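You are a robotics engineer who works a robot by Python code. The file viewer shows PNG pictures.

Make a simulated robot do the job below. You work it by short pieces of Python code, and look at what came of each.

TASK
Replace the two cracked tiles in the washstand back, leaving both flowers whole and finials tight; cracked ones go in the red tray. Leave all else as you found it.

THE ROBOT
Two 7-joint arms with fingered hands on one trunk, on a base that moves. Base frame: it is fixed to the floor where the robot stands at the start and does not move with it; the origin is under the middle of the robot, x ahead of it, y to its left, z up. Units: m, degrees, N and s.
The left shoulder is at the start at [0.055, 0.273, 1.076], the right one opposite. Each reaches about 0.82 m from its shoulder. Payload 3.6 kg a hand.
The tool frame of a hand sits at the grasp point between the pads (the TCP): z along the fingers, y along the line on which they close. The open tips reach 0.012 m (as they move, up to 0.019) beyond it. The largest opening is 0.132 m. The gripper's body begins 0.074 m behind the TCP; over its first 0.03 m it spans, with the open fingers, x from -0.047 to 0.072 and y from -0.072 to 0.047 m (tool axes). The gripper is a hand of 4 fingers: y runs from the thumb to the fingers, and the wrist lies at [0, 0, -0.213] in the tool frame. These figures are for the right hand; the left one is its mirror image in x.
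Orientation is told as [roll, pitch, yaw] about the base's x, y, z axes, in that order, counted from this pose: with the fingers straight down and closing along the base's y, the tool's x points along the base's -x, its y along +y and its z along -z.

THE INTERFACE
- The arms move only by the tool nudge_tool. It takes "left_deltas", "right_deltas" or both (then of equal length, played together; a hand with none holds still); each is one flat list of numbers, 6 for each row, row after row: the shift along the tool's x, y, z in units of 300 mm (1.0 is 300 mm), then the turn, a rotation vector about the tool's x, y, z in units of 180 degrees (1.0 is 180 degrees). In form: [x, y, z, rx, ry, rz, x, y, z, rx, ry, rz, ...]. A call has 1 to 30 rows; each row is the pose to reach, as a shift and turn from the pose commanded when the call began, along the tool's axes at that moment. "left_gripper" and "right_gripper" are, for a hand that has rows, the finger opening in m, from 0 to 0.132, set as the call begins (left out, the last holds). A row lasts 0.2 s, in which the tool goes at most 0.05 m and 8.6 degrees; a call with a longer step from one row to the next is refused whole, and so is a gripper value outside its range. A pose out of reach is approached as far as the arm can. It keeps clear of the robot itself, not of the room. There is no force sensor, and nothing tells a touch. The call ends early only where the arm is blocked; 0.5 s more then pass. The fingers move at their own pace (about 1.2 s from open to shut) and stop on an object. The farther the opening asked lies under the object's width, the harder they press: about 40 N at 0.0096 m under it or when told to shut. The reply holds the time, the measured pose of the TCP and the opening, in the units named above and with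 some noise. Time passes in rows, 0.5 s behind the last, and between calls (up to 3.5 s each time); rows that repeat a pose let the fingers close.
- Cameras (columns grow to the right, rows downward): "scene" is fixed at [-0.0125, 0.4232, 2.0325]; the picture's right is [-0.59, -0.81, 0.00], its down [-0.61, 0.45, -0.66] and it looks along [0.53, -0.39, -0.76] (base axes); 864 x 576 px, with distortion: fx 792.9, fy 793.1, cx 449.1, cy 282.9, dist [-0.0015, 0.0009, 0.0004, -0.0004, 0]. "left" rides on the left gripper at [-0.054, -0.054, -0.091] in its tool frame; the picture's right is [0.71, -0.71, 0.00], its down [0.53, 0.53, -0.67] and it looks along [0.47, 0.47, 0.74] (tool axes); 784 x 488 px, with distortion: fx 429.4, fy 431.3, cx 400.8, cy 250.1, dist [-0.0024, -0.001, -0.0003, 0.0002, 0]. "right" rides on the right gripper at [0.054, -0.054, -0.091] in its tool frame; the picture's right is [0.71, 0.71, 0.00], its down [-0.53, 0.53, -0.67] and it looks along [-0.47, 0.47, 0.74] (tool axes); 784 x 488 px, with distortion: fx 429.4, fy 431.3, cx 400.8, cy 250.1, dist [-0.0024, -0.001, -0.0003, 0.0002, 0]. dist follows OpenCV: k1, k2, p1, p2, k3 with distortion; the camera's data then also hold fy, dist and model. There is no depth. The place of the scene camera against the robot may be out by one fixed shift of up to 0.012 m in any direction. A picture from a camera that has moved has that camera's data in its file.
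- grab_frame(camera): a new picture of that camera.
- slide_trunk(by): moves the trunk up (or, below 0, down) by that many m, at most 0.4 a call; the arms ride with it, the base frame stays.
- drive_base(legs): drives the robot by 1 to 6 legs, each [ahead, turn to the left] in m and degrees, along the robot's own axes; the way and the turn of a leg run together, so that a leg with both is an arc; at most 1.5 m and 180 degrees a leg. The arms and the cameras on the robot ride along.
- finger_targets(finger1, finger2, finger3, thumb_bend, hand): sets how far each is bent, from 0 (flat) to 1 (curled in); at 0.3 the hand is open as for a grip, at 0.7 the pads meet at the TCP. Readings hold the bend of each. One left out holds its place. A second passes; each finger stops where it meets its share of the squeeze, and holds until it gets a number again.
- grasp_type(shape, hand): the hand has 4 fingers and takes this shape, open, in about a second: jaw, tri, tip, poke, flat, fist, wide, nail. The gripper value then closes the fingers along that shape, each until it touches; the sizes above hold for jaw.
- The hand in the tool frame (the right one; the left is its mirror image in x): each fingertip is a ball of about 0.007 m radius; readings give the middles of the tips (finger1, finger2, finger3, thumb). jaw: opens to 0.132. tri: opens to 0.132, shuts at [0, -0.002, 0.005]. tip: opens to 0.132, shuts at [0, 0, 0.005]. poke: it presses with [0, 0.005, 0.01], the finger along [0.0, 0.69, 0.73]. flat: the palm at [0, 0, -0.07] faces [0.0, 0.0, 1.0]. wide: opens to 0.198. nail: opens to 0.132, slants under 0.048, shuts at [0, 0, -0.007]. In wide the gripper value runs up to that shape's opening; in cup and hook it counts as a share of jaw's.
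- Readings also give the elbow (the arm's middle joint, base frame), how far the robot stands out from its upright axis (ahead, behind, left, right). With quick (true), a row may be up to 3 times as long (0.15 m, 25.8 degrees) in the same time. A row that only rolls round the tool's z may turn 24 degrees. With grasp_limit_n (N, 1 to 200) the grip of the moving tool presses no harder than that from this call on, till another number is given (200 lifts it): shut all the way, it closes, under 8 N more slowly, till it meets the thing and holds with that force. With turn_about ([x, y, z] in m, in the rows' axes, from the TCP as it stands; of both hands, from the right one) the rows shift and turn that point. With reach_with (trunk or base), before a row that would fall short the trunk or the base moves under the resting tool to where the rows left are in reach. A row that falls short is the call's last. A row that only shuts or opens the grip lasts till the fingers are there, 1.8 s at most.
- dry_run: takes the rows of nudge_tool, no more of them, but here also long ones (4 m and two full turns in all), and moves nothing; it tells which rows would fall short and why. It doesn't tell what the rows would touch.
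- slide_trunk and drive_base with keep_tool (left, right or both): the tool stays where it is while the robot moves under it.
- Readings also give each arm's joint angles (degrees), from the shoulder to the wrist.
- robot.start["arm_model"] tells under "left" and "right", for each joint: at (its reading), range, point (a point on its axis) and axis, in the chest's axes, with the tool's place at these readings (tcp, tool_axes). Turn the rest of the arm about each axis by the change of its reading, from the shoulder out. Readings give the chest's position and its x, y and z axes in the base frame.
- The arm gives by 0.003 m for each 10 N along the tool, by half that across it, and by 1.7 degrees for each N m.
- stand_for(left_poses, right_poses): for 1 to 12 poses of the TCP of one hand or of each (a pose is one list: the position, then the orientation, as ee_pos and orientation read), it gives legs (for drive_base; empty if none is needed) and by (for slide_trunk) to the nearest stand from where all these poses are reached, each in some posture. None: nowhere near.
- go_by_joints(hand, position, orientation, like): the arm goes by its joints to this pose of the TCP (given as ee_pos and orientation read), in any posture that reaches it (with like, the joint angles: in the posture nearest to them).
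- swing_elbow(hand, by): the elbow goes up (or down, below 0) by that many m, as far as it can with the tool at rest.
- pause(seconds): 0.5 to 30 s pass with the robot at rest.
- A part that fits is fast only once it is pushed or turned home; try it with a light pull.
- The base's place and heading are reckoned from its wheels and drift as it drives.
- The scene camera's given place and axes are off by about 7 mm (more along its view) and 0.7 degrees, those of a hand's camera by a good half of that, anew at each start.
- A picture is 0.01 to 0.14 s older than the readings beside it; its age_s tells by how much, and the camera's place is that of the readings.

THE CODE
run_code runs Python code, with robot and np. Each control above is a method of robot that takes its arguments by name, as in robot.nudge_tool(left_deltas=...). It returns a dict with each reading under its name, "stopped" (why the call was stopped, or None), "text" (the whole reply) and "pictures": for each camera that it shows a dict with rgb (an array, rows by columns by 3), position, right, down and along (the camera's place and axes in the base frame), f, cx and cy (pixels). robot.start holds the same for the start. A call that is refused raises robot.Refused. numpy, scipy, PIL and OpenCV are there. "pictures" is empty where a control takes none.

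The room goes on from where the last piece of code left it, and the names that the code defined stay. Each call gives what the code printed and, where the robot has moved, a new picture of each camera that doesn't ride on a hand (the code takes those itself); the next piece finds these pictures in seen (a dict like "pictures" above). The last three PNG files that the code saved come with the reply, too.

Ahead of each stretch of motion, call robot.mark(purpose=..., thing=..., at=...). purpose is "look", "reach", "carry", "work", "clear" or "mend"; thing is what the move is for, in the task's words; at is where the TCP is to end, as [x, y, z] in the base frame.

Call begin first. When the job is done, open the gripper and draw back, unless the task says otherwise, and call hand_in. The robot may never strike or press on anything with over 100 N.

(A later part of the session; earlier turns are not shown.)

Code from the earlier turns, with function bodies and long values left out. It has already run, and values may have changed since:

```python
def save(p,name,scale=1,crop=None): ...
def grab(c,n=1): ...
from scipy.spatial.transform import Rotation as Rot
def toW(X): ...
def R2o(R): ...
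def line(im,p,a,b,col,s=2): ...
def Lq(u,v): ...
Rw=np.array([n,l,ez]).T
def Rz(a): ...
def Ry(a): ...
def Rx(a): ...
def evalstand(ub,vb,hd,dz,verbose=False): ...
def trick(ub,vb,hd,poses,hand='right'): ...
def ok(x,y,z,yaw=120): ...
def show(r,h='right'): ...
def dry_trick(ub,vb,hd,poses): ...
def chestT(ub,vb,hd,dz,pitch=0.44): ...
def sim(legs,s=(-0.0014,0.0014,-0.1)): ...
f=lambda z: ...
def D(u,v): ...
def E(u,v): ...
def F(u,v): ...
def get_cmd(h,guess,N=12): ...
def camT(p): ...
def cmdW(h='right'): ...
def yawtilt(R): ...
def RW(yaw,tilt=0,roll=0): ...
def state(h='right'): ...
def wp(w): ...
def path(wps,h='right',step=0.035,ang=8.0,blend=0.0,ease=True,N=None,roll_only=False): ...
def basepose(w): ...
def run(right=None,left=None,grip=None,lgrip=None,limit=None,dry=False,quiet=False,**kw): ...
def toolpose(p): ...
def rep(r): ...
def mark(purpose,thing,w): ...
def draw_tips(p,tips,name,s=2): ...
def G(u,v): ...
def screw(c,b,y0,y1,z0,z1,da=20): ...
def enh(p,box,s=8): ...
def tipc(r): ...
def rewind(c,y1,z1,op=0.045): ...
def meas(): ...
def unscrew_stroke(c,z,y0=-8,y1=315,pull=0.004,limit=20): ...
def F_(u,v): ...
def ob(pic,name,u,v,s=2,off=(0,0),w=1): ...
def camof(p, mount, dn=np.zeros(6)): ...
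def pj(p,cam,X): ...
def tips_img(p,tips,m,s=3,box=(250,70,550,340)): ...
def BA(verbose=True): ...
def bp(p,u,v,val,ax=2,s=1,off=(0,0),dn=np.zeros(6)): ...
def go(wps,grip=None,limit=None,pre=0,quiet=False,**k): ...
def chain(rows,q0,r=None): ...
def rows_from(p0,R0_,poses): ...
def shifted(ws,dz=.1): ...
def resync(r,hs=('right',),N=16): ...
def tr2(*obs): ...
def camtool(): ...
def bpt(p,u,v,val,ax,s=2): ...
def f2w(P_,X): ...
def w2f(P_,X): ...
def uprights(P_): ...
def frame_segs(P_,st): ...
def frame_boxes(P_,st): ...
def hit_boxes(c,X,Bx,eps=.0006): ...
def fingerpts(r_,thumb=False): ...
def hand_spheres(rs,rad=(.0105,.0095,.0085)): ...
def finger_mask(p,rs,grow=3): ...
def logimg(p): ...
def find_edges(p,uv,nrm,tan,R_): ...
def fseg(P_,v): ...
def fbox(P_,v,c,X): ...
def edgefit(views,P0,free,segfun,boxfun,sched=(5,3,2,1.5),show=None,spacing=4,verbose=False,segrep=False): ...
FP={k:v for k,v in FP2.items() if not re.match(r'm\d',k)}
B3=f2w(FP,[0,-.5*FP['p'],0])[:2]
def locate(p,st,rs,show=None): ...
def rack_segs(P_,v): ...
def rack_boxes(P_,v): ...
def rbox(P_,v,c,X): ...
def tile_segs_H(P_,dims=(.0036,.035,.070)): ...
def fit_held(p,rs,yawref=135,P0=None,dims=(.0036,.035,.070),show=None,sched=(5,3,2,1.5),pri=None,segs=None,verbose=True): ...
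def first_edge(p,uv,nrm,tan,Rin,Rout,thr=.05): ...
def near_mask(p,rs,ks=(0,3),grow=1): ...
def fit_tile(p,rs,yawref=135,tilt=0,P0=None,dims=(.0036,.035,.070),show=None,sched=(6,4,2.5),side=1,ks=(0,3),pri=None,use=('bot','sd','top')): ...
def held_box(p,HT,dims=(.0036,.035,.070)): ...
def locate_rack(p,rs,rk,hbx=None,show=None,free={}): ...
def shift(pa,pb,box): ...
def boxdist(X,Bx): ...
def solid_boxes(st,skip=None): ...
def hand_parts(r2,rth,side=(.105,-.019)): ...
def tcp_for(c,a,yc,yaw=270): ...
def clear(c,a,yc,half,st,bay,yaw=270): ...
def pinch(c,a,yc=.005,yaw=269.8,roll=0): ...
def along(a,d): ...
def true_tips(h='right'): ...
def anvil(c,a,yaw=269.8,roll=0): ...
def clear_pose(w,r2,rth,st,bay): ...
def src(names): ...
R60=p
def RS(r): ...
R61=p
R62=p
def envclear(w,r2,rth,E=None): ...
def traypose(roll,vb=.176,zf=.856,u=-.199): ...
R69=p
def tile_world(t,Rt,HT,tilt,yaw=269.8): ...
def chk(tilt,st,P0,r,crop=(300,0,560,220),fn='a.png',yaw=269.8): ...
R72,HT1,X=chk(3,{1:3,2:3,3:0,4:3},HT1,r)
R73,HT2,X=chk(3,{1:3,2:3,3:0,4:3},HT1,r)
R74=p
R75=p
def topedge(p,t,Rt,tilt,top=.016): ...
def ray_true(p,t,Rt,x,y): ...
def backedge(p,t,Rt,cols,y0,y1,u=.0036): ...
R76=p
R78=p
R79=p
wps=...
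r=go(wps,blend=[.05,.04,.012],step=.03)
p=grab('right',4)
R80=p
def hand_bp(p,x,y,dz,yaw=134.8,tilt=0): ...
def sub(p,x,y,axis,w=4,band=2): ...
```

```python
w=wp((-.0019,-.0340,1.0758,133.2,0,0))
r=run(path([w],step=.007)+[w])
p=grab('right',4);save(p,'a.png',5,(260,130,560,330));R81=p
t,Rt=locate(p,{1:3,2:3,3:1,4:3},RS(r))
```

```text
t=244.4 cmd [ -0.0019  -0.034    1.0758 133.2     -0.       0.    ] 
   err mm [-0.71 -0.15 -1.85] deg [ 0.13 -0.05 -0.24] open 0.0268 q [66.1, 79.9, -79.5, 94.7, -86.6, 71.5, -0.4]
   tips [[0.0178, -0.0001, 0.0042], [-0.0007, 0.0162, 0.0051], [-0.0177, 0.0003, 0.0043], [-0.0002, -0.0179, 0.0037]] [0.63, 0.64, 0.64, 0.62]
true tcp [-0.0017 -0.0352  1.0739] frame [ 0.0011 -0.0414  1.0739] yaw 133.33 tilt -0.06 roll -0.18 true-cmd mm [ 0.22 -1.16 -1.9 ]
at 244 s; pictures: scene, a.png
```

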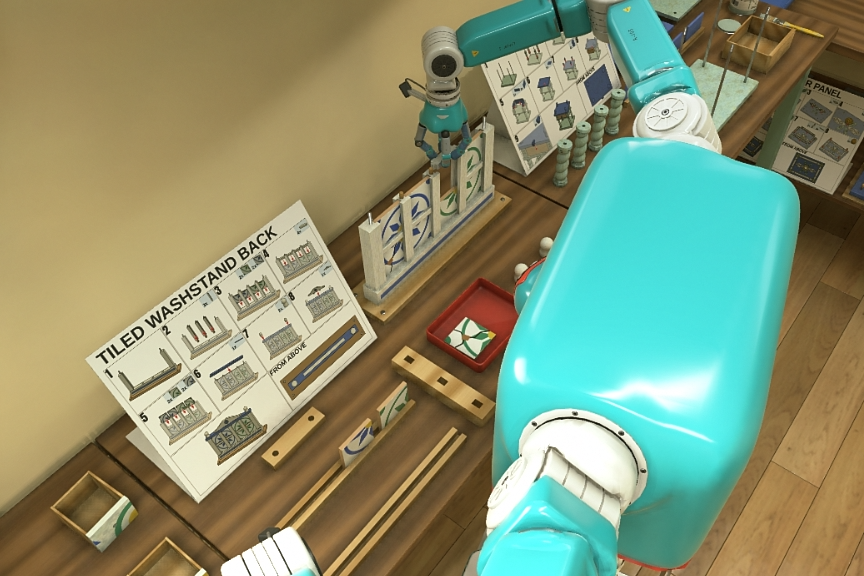

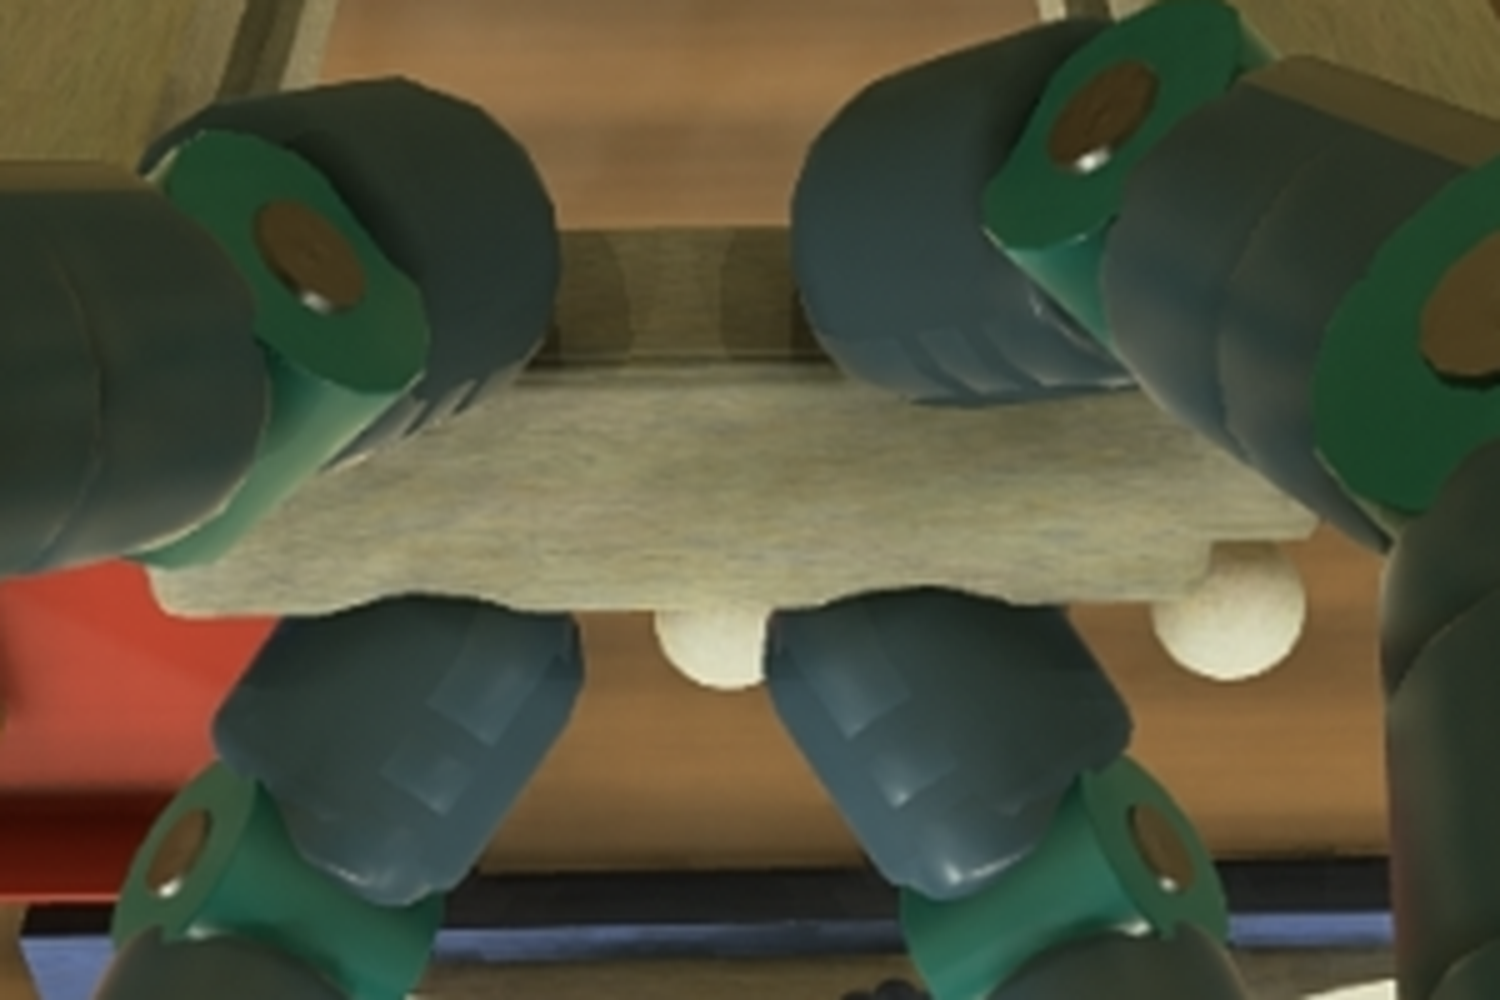

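```python
mark('work','slip of bay 3',(B3[0],B3[1],1.0))
s=state()+[-.0004,-.0001,0,0,0,0]
r=run([s+[0,0,-dz,0,0,0] for dz in (.0003,.0015,.003,.005,.0075)])
p=grab('right',4);save(p,'a.png',5,(260,130,560,330));R82=p
t,Rt=locate(p,{1:3,2:3,3:1,4:3},RS(r))
print([round(sub(p,x,y,0)[1]-sub(R81,x,y,0)[1],2) for x,y in ((302,253),(394,175.5),(380,252),(480,250))])
```

```text
t=245.9 cmd [ -0.0023  -0.0341   1.0683 133.2     -0.       0.    ] 
   err mm [ 1.48 -1.52  3.  ] deg [-0.01  0.36 -0.35] open 0.0267 q [65.8, 79.6, -79.6, 94.4, -87.1, 71.2, -0.2]
   tips [[0.0178, -0.0001, 0.0042], [-0.0007, 0.0162, 0.0051], [-0.0177, 0.0003, 0.0043], [-0.0002, -0.0179, 0.0037]] [0.63, 0.64, 0.64, 0.62]
true tcp [-0.001  -0.0357  1.0719] frame [ 0.0018 -0.042   1.0719] yaw 133.21 tilt 0.40 roll -0.17 true-cmd mm [ 1.32 -1.64  3.57]
[np.float32(-0.83), np.float32(0.04), np.float32(-0.09), np.float32(0.26)]
at 246 s; pictures: scene, a.png
```

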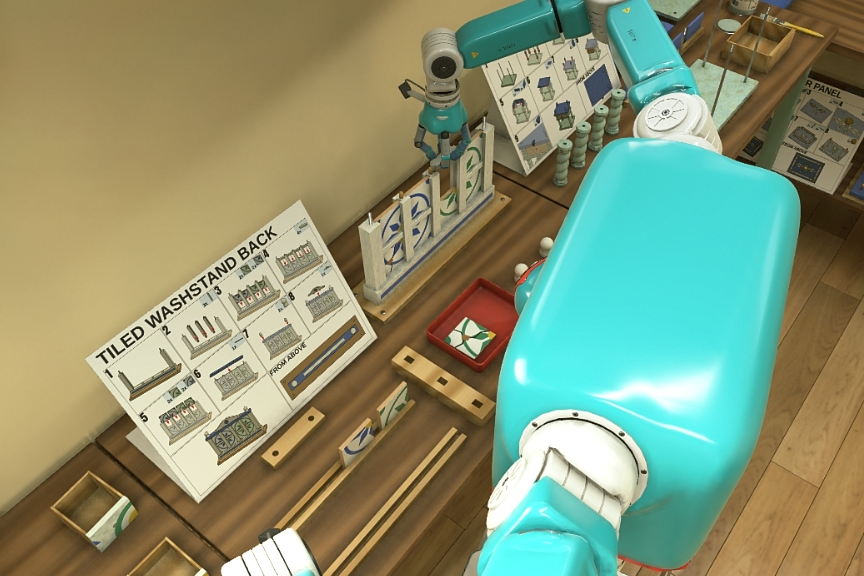

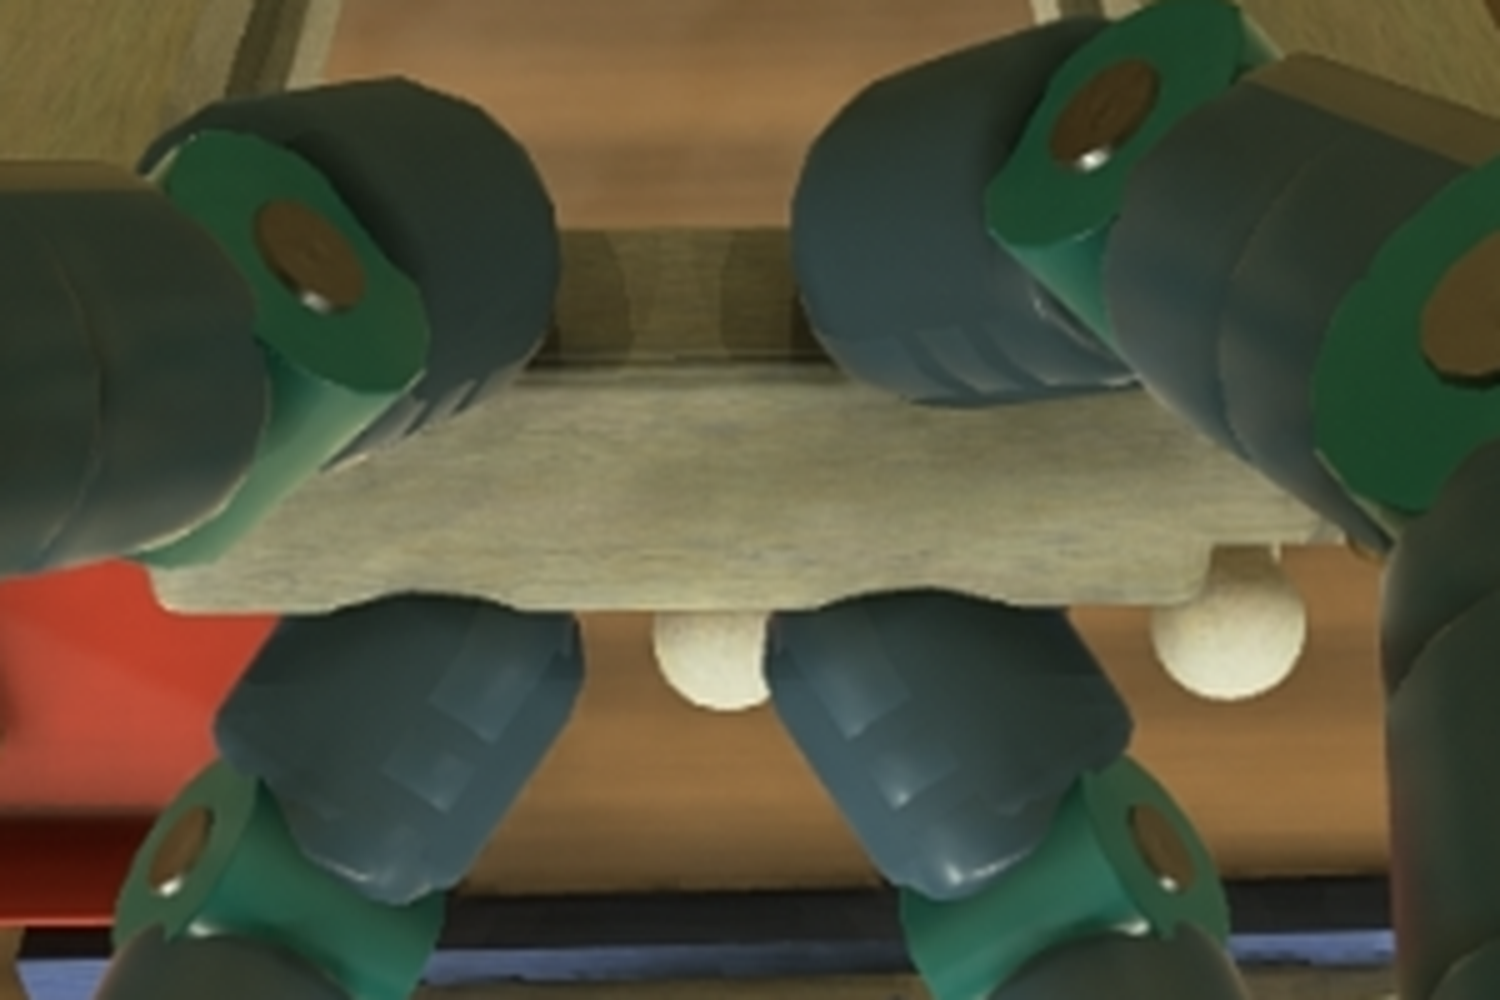

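```python
r=run([wp((*x_,133.2,0,0)) for x_ in [(-.0025,-.0340,1.0728),(-.0031,-.0339,1.0728),(-.0035,-.0338,1.0722),(-.0035,-.0338,1.071),(-.0034,-.0339,1.0695)]])
p=grab('right',4);save(p,'a.png',5,(260,130,560,330));R83=p
t,Rt=locate(p,{1:3,2:3,3:1,4:3},RS(r))
print([round(sub(p,x,y,0)[1]-sub(R81,x,y,0)[1],2) for x,y in ((302,253),(394,175.5),(380,252),(480,250))])
```

```text
t=247.4 cmd [ -0.0034  -0.0339   1.0695 133.2     -0.       0.    ] 
   err mm [0.3  0.76 1.57] deg [-0.1   0.16 -0.26] open 0.0267 q [65.7, 79.8, -79.4, 94.9, -87.0, 71.2, 0.1]
   tips [[0.0178, -0.0001, 0.0042], [-0.0007, 0.0162, 0.0051], [-0.0177, 0.0003, 0.0043], [-0.0002, -0.0179, 0.0037]] [0.63, 0.64, 0.64, 0.62]
true tcp [-0.0028 -0.0341  1.0715] frame [-0.     -0.0403  1.0715] yaw 133.25 tilt 0.14 roll -0.07 true-cmd mm [ 0.62 -0.18  2.03]
[np.float32(-1.02), np.float32(0.2), np.float32(-0.12), np.float32(0.44)]
at 247 s; pictures: scene, a.png
```

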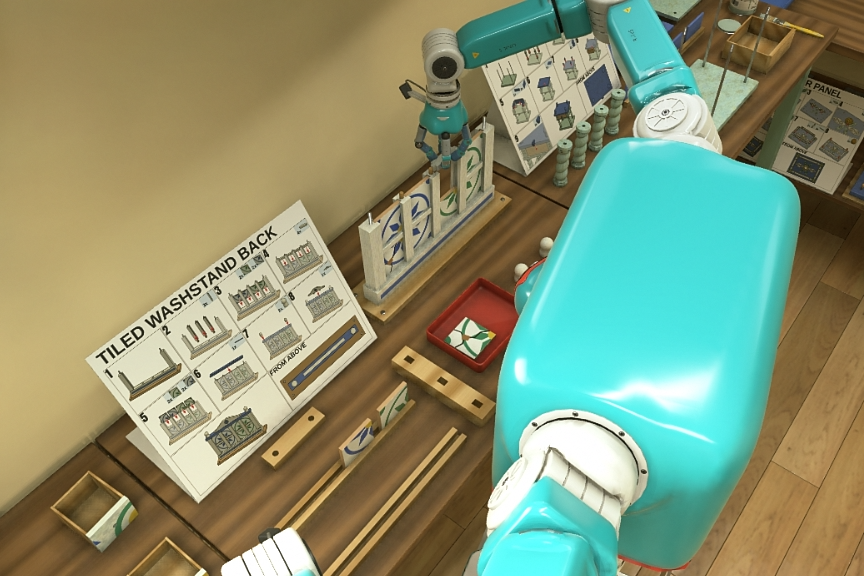

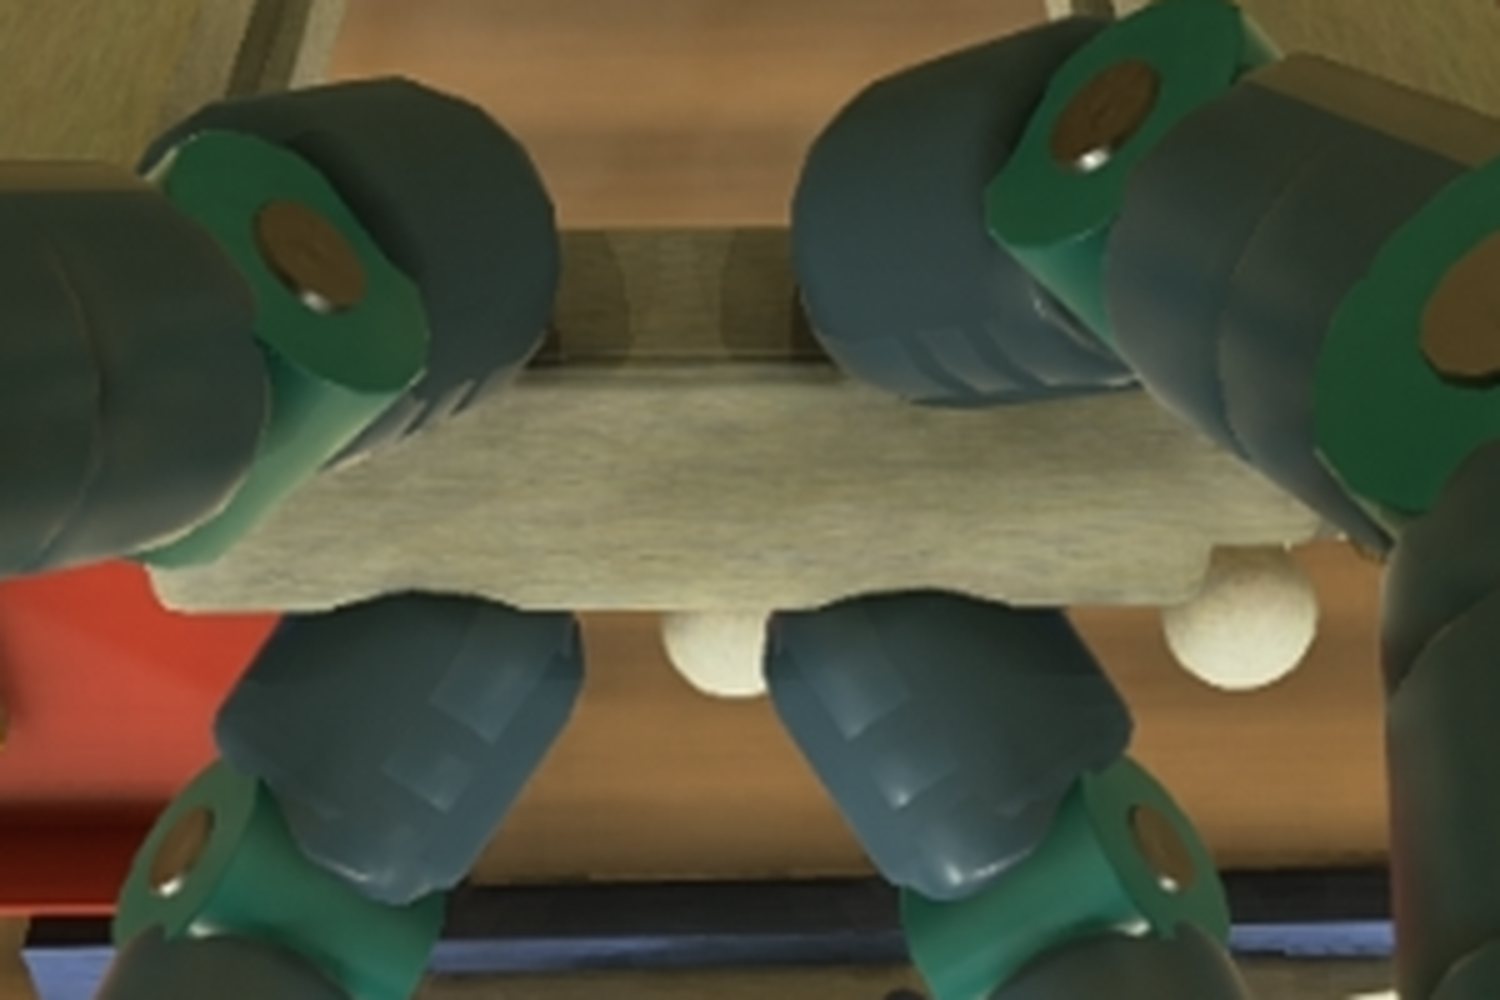

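```python
r=run([wp((*x_,0,0)) for x_ in [(-.0031,-.0342,1.0722,133.8),(-.0029,-.0346,1.0718,134.1),(-.0029,-.0349,1.0714,134.1),(-.0029,-.0350,1.071,134.1)]])
p=grab('right',4);save(p,'a.png',5,(260,130,560,330));R84=p
t,Rt=locate(p,{1:3,2:3,3:1,4:3},RS(r))
print([round(float(sub(p,x,y,0)[1]-sub(R81,x,y,0)[1]),2) for x,y in ((302,253),(394,175.5),(380,252),(480,250))])
```

```text
t=248.7 cmd [ -0.0029  -0.035    1.071  134.1     -0.       0.    ] 
   err mm [ 0.13 -1.07  0.12] deg [-0.    0.13 -0.35] open 0.0267 q [65.7, 79.8, -79.4, 94.8, -87.0, 71.3, -1.0]
   tips [[0.0178, -0.0001, 0.0042], [-0.0007, 0.0162, 0.0051], [-0.0177, 0.0003, 0.0043], [-0.0002, -0.0179, 0.0037]] [0.63, 0.64, 0.64, 0.62]
true tcp [-0.0022 -0.0353  1.0721] frame [ 0.0005 -0.0415  1.0721] yaw 134.13 tilt 0.11 roll -0.21 true-cmd mm [ 0.66 -0.33  1.12]
[-0.94, 0.25, -0.11, 0.35]
at 249 s; pictures: scene, a.png
```

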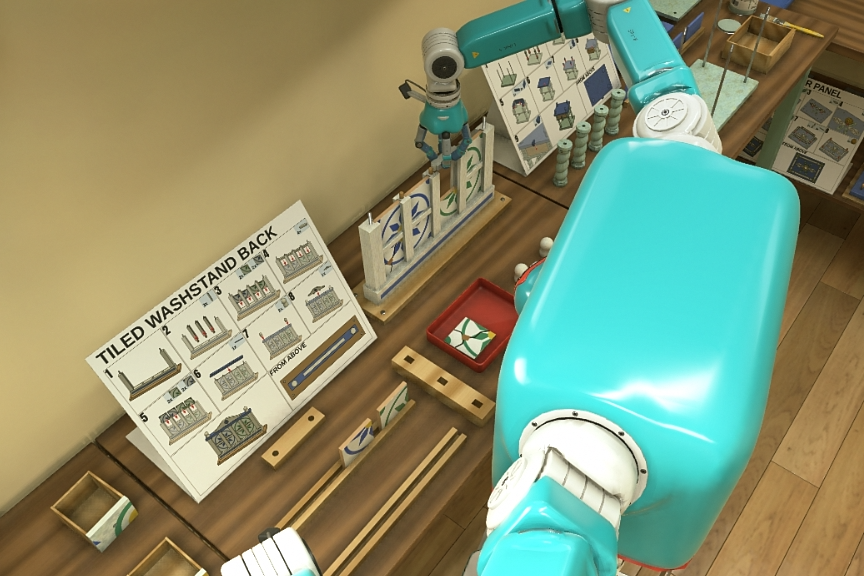

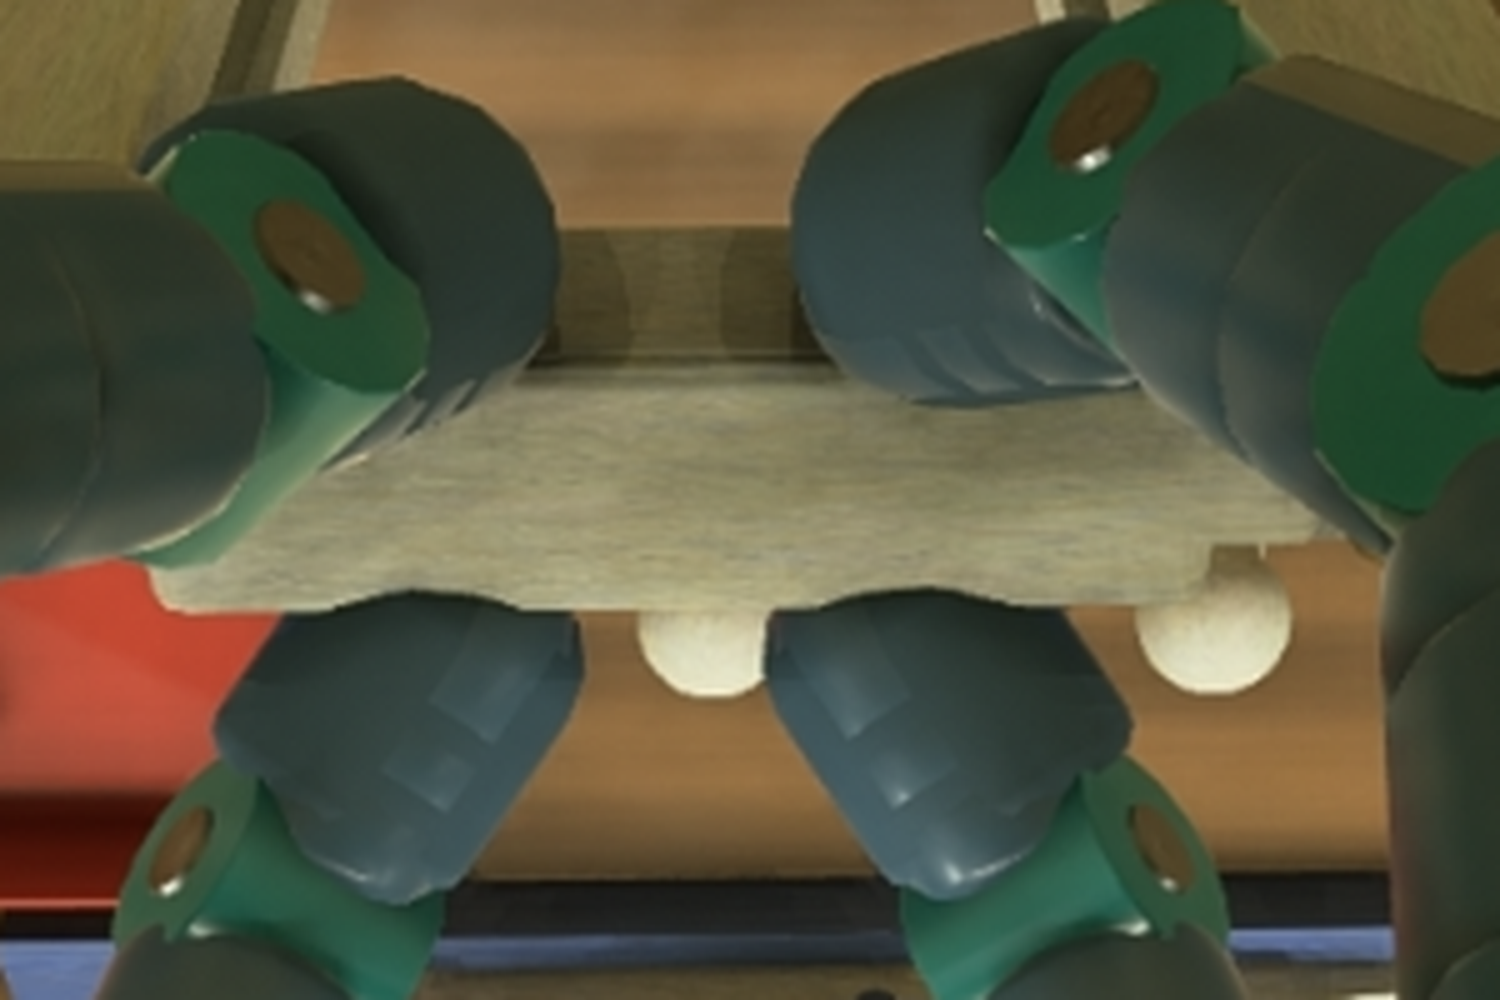

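```python
st3={1:3,2:3,3:1,4:3}
for p_,fn_ in ((R80,'a.png'),(R84,'b.png')):
    v_=dict(p=p_,st=st3,rs=RS(r));P_,dn=edgefit([v_],FP,{},fseg,fbox,sched=(4,2.5,1.5),show=[(0,fn_,2.2,(0,0,784,260))],segrep=[0],verbose=True)
```

```text
{}
  dn [-0.09 -0.06  0.3 ] [ 0.05  0.1  -0.02] 541 med|e| 0.58
0 {'vA01': (17, -1.3), 'vB01': (28, -1.0), 'gb01': (2, -0.9), 'sb01': (4, -0.3), 'tp0-1': (10, 0.2), 'gb0-1': (2, -1.0), 'sb0-1': (3, 0.2), 'wb0': (5, -0.1), 'vA11': (25, 1.0), 'vB11': (22, 1.2), 'bt11': (7, -0.3), 'tp11': (1, -1.6), 'vA21': (29, -0.2), 'vB21': (30, -0.8), 'bt21': (7, -0.4), 'vA31': (30, -0.1), 'vB31': (25, 0.5), 'bt31': (7, -0.1), 'tp31': (1, 0.7), 'ga31': (2, 0.3), 'sa31': (3, 0.1), 'tp3-1': (9, 0.0), 'ga3-1': (2, 0.5), 'sa3-1': (2, 0.5), 'wa3': (5, -0.2), 'vA41': (7, 0.2), 'sl41': (19, -0.9), 'sj41': (23, -0.5), 'tt41': (13, -1.0), 'tb41': (20, 0.5), 'tt4-1': (12, -1.4), 'tb31': (20, 1.0), 'sl21': (26, -0.8), 'sj21': (27, -0.5), 'tt21': (19, 0.5), 'tb21': (20, -0.1), 'tt2-1': (15, 0.3), 'sl11': (18, 0.0), 'sj11': (10, -0.1), 'tb11': (14, 0.1)}
{}
  dn [0.53 0.74 1.  ] [0.13 0.02 0.03] 516 med|e| 0.56
0 {'vA01': (14, -0.9), 'vB01': (26, -0.7), 'bt01': (10, 0.1), 'tp0-1': (3, -0.0), 'sb0-1': (3, 0.3), 'vA11': (22, 1.2), 'vB11': (20, 1.8), 'bt11': (8, -0.6), 'vA21': (25, 0.0), 'vB21': (26, -0.4), 'bt21': (8, -1.1), 'tp2-1': (2, 0.9), 'vA31': (29, -0.3), 'vB31': (22, 0.5), 'bt31': (8, 0.1), 'tp3-1': (6, -1.0), 'ga3-1': (2, -0.2), 'sa3-1': (3, 0.4), 'vA41': (4, 0.6), 'bt41': (7, -0.2), 'sl41': (22, -0.3), 'sj41': (24, -0.5), 'tt41': (17, -0.2), 'tb41': (21, 0.4), 'tt4-1': (17, -0.5), 'tb31': (21, 0.9), 'sl21': (28, -0.5), 'sj21': (28, -0.6), 'tt21': (19, 1.0), 'tb21': (21, -0.1), 'tt2-1': (15, 1.0), 'sl11': (14, 0.2), 'sj11': (5, 0.3), 'tb11': (16, 0.1)}
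at 249 s; pictures: a.png, b.png
```

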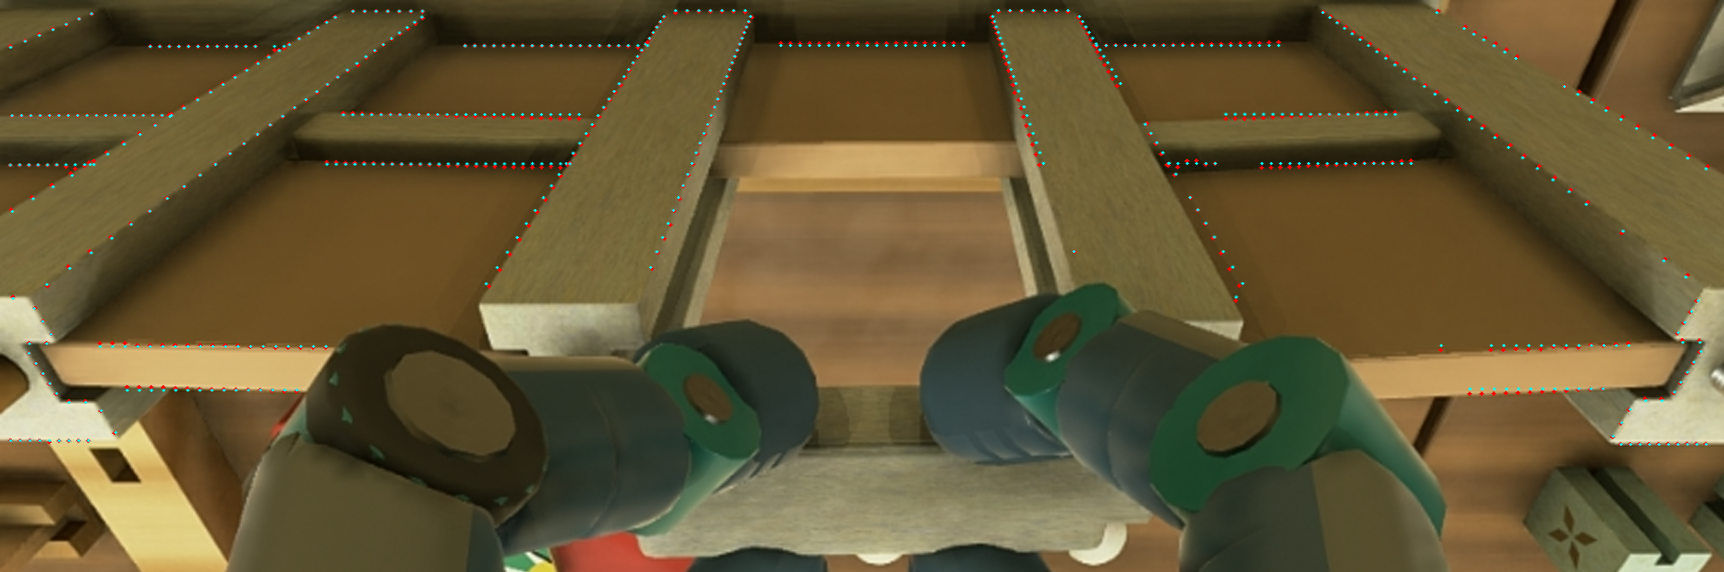

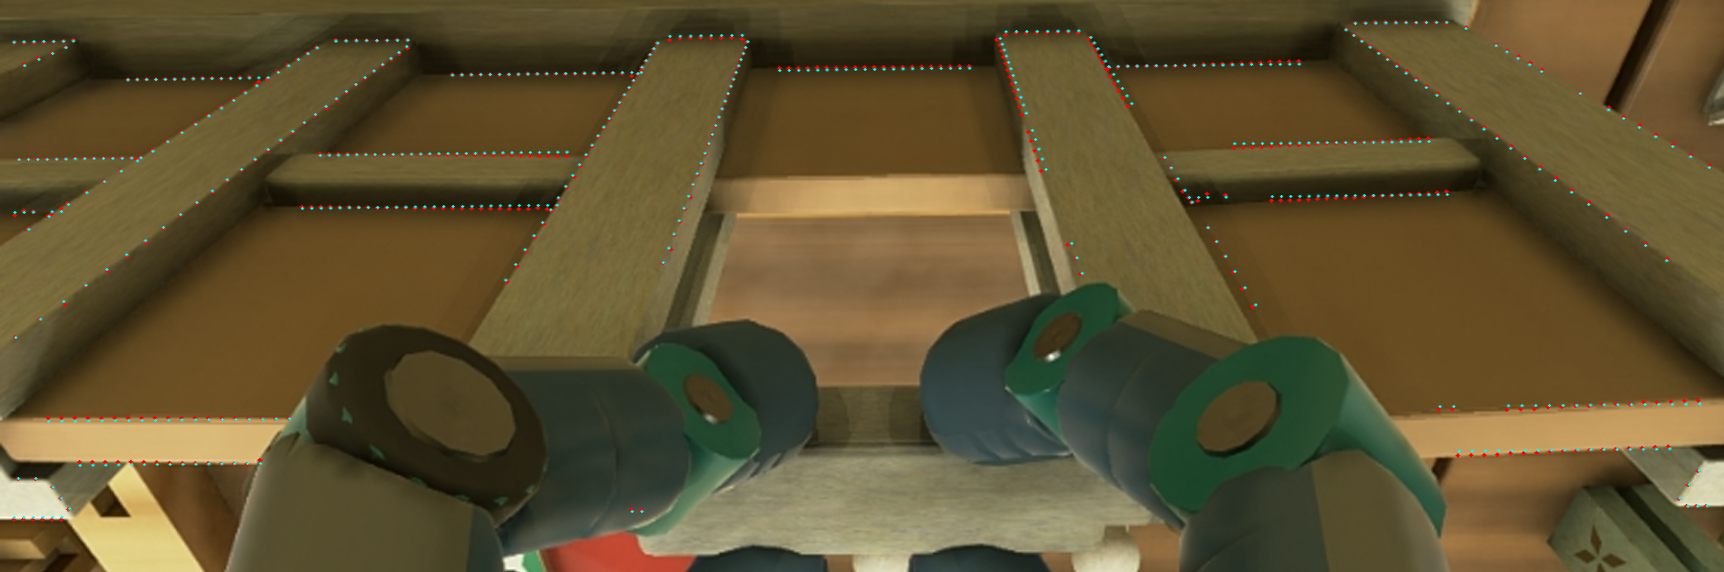

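```python
import re
def fseg2(P_,v):
    S=frame_segs(P_,v['st']);out={}
    for k,(a,b,s_) in S.items():
        if k[:2] in('sl','sj','tt','tb'): continue
        i=int(k[2]);AB=np.array([a,b],float)
        if i in(1,2,3):
            f=(AB[:,2]-.895)/(P_['zt']-.895);vc=(i-2)*P_['p'];u_=AB[:,0].copy();dv_=AB[:,1]-vc;th=P_.get('th%d'%i,0)
            AB[:,0]+=f*P_.get('du%d'%i,0)+P_.get('bu%d'%i,0)-th*dv_;AB[:,1]+=f*P_.get('dv%d'%i,0)+P_.get('bv%d'%i,0)+th*u_
        X=f2w(P_,AB);out[k]=(X[0],X[1],s_)
    return out
FREE={}
for i_ in(1,2,3): FREE.update({'du%d'%i_:.003,'dv%d'%i_:.002,'bu%d'%i_:.0002,'bv%d'%i_:.0002})
def locate2(p,st,rs,P0=None,show=None,sched=(9,6,4,2.5,1.5),free=None):
    v=dict(p=p,st=st,rs=rs);P_,dn=edgefit([v],P0 or FP,free or FREE,fseg2,fbox,sched=sched,show=show)
    t,Rt=toolpose(p);t=toW(t)+dn[0,:3];Rt=Rot.from_rotvec(dn[0,3:]).as_matrix()@Rw.T@Rt;y,ln=yawtilt(Rt)
    print('tcp frame',w2f(FP,t).round(4),'yaw %.2f tilt %.2f roll %.2f'%(y,-ln[1],ln[0]),'true-cmd',((t-state()[:3])*1e3).round(1),'mullion tops (du,dv) mm',{i:(round(1e3*(P_.get('du%d'%i,0)+P_.get('bu%d'%i,0)),1),round(1e3*(P_.get('dv%d'%i,0)+P_.get('bv%d'%i,0)),1)) for i in(1,2,3)})
    return t,Rt,P_
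rs4=RS(r)
P0=dict(FP,du1=-.002)
_=locate2(R80,st3,rs4,P0,show=[(0,'a.png',2.2,(0,0,784,260))])
_=locate2(R84,st3,rs4,P0,show=[(0,'b.png',2.2,(0,0,784,260))])
rs2=[.104,.01,.104,.007]
for p_,lv in((R60,1),(R61,0),(R62,0),(R69,0),(R72,0),(R73,0),(R74,0),(R75,1)): _=locate2(p_,{1:3,2:3,3:lv,4:3},rs2)
_=locate2(R76,st3,[.104,.027,.104,.014])
```

```text
tcp frame [-0.0013 -0.0424  1.0868] yaw 134.74 tilt 0.03 roll -0.19 true-cmd [-1.1 -1.2 15.8] mullion tops (du,dv) mm {1: (np.float64(-5.7), np.float64(2.7)), 2: (np.float64(7.2), np.float64(-7.5)), 3: (np.float64(-0.1), np.float64(-0.1))}
tcp frame [ 0.0001 -0.0415  1.0715] yaw 134.11 tilt 0.20 roll -0.26 true-cmd [ 0.2 -0.3  0.5] mullion tops (du,dv) mm {1: (np.float64(4.5), np.float64(6.3)), 2: (np.float64(-3.8), np.float64(2.5)), 3: (np.float64(-0.1), np.float64(-0.7))}
tcp frame [-0.0073 -0.0419  0.961 ] yaw -90.25 tilt 37.86 roll 0.10 true-cmd [  -7.1   -0.6 -110. ] mullion tops (du,dv) mm {1: (np.float64(-0.4), np.float64(-3.1)), 2: (np.float64(-2.7), np.float64(0.3)), 3: (np.float64(-0.0), np.float64(0.0))}
tcp frame [-0.0067 -0.0426  1.0143] yaw -90.08 tilt 23.93 roll 0.00 true-cmd [ -6.5  -1.3 -56.7] mullion tops (du,dv) mm {1: (np.float64(-1.5), np.float64(-0.8)), 2: (np.float64(-1.7), np.float64(-0.1)), 3: (np.float64(-0.0), np.float64(-0.0))}
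tcp frame [-0.0039 -0.0427  1.0985] yaw -90.23 tilt 7.70 roll 0.12 true-cmd [-3.8 -1.4 27.5] mullion tops (du,dv) mm {1: (np.float64(4.5), np.float64(1.4)), 2: (np.float64(-3.0), np.float64(-0.1)), 3: (np.float64(0.0), np.float64(0.0))}
tcp frame [-0.0048 -0.0425  1.1373] yaw -90.36 tilt 5.92 roll -0.06 true-cmd [-4.6 -1.2 66.3] mullion tops (du,dv) mm {1: (np.float64(-1.7), np.float64(-0.0)), 2: (np.float64(-1.8), np.float64(-0.5)), 3: (np.float64(0.0), np.float64(0.0))}
tcp frame [-0.0033 -0.0406  1.1224] yaw -89.93 tilt 3.20 roll 0.05 true-cmd [-3.2  0.6 51.4] mullion tops (du,dv) mm {1: (np.float64(5.1), np.float64(1.5)), 2: (np.float64(-1.8), np.float64(-0.5)), 3: (np.float64(0.0), np.float64(-0.0))}
tcp frame [-0.0026 -0.0401  1.1149] yaw -89.91 tilt 3.10 roll 0.23 true-cmd [-2.5  1.2 43.9] mullion tops (du,dv) mm {1: (np.float64(-1.0), np.float64(-0.7)), 2: (np.float64(-1.9), np.float64(0.9)), 3: (np.float64(-0.0), np.float64(0.0))}
tcp frame [-0.0055 -0.0406  1.0131] yaw -90.11 tilt 23.82 roll -0.07 true-cmd [ -5.3   0.6 -57.9] mullion tops (du,dv) mm {1: (np.float64(-0.6), np.float64(0.5)), 2: (np.float64(-0.6), np.float64(0.4)), 3: (np.float64(-0.0), np.float64(-0.0))}
tcp frame [-0.0077 -0.0416  0.9627] yaw -90.08 tilt 37.61 roll 0.10 true-cmd [  -7.5   -0.4 -108.3] mullion tops (du,dv) mm {1: (np.float64(-3.5), np.float64(-1.1)), 2: (np.float64(-4.8), np.float64(-0.2)), 3: (np.float64(0.0), np.float64(-0.0))}
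tcp frame [-0.074  -0.065   0.9962] yaw -101.12 tilt 27.81 roll 0.25 true-cmd [-73.9 -23.6 -74.8] mullion tops (du,dv) mm {1: (np.float64(-0.9), np.float64(3.0)), 2: (np.float64(1.2), np.float64(0.4)), 3: (np.float64(-0.0), np.float64(-0.0))}
at 249 s; pictures: a.png, b.png
```

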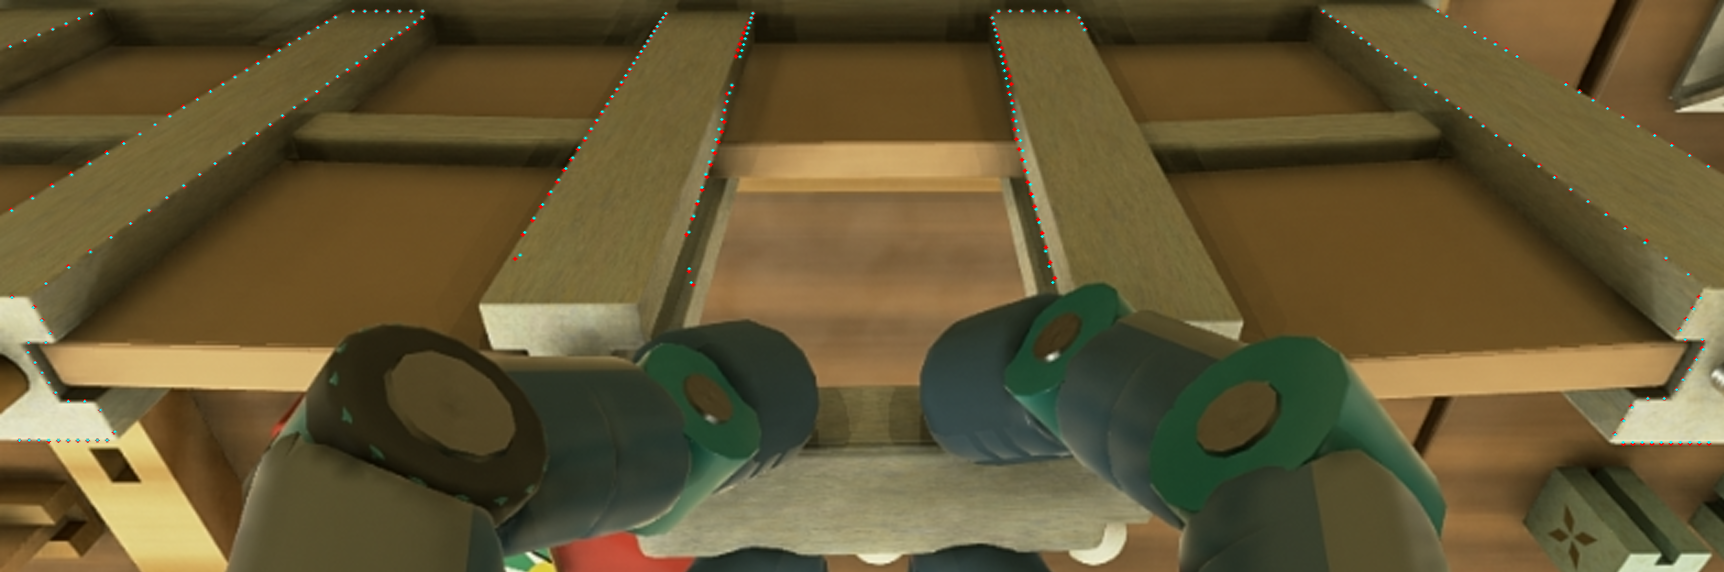

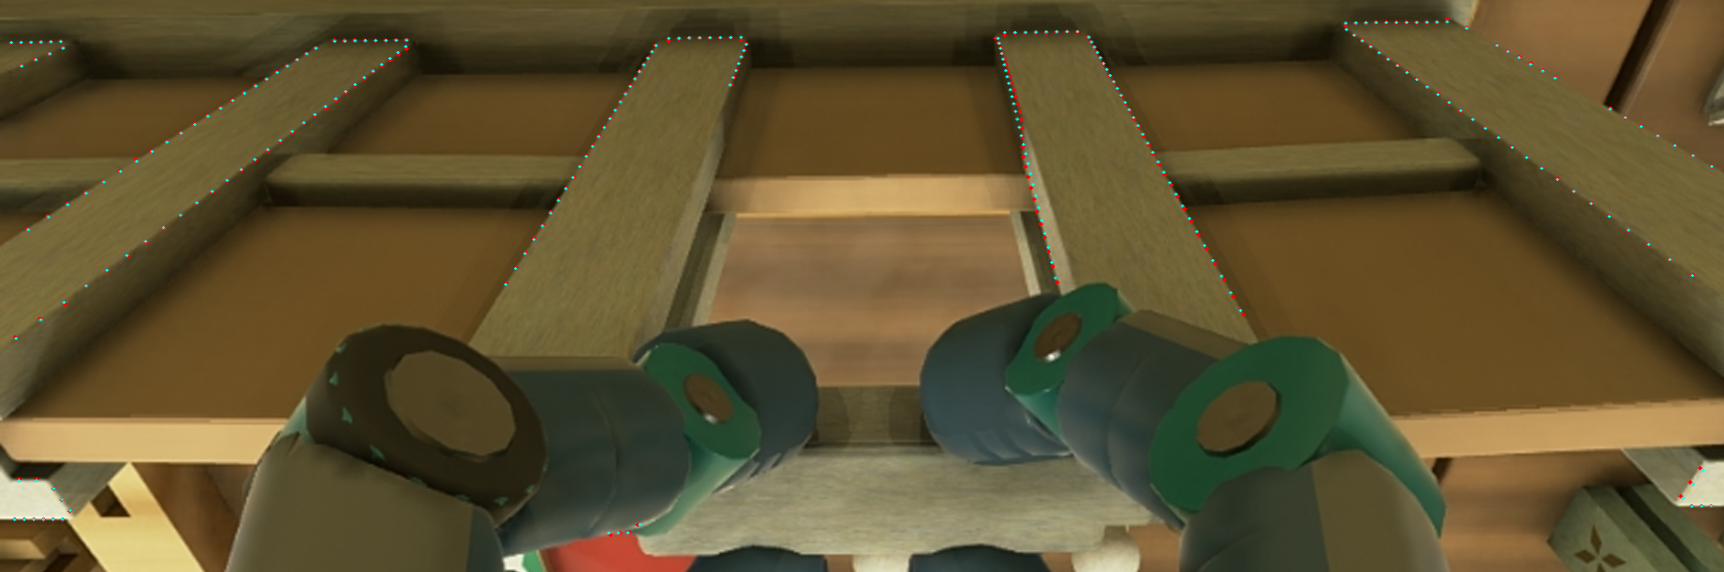

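```python
def fseg3(P_,v):
    S=fseg(P_,v);return {k:s_ for k,s_ in S.items() if k[:2]=='bt' or (k[:2] not in('sl','sj','tt','tb') and k[2] in '04') or k[:2]=='tb'}
def locate3(p,st,rs,show=None):
    v=dict(p=p,st=st,rs=rs);P_,dn=edgefit([v],FP,{},fseg3,fbox,sched=(4,2.5,1.5),show=show)
    t,Rt=toolpose(p);t=toW(t)+dn[0,:3];Rt=Rot.from_rotvec(dn[0,3:]).as_matrix()@Rw.T@Rt;y,ln=yawtilt(Rt)
    print('tcp frame',w2f(FP,t).round(4),'yaw %.2f tilt %.2f roll %.2f'%(y,-ln[1],ln[0]),'true-cmd',((t-state()[:3])*1e3).round(1));return t,Rt
def bpf(p,t,Rt,x,y,val,ax=2):
    c,d=ray_true(p,t,Rt,x,y);return c+d*(val-c[ax])/d[ax]
t80,R80t=locate3(R80,st3,rs4);t84,R84t=locate3(R84,st3,rs4)
zt=FP['zt']
for nm_,(x,y) in dict(m2_outer=(480/2.2,303/2.2),m2_inner=(640/2.2,303/2.2),m1_outer=(1243/2.2,321/2.2),m3_inner=(27/2.2,297/2.2),post0_inner=(1704/2.2,288/2.2)).items():
    print(nm_,bpf(R80,t80,R80t,x-.27,y-.27,zt).round(4))
save(R80,'a.png',5,(190,100,400,190));save(R80,'b.png',5,(440,100,650,190))
im=np.hstack([R82['rgb'][215:265,490:550],R83['rgb'][215:265,490:550],R84['rgb'][215:265,490:550]]);save(dict(rgb=im),'c.png',8)
```

```text
tcp frame [-0.0013 -0.0427  1.0865] yaw 134.68 tilt -0.00 roll -0.18 true-cmd [-1.1 -1.5 15.5]
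tcp frame [ 0.0001 -0.0417  1.0716] yaw 134.10 tilt 0.17 roll -0.27 true-cmd [ 0.2 -0.5  0.6]
m2_outer [0.0107 0.0101 1.0566]
m2_inner [ 0.0107 -0.0116  1.0566]
m1_outer [ 0.0078 -0.0942  1.0566]
m3_inner [0.0118 0.0713 1.0566]
post0_inner [ 0.0126 -0.1552  1.0566]
at 249 s; pictures: a.png, b.png, c.png
```

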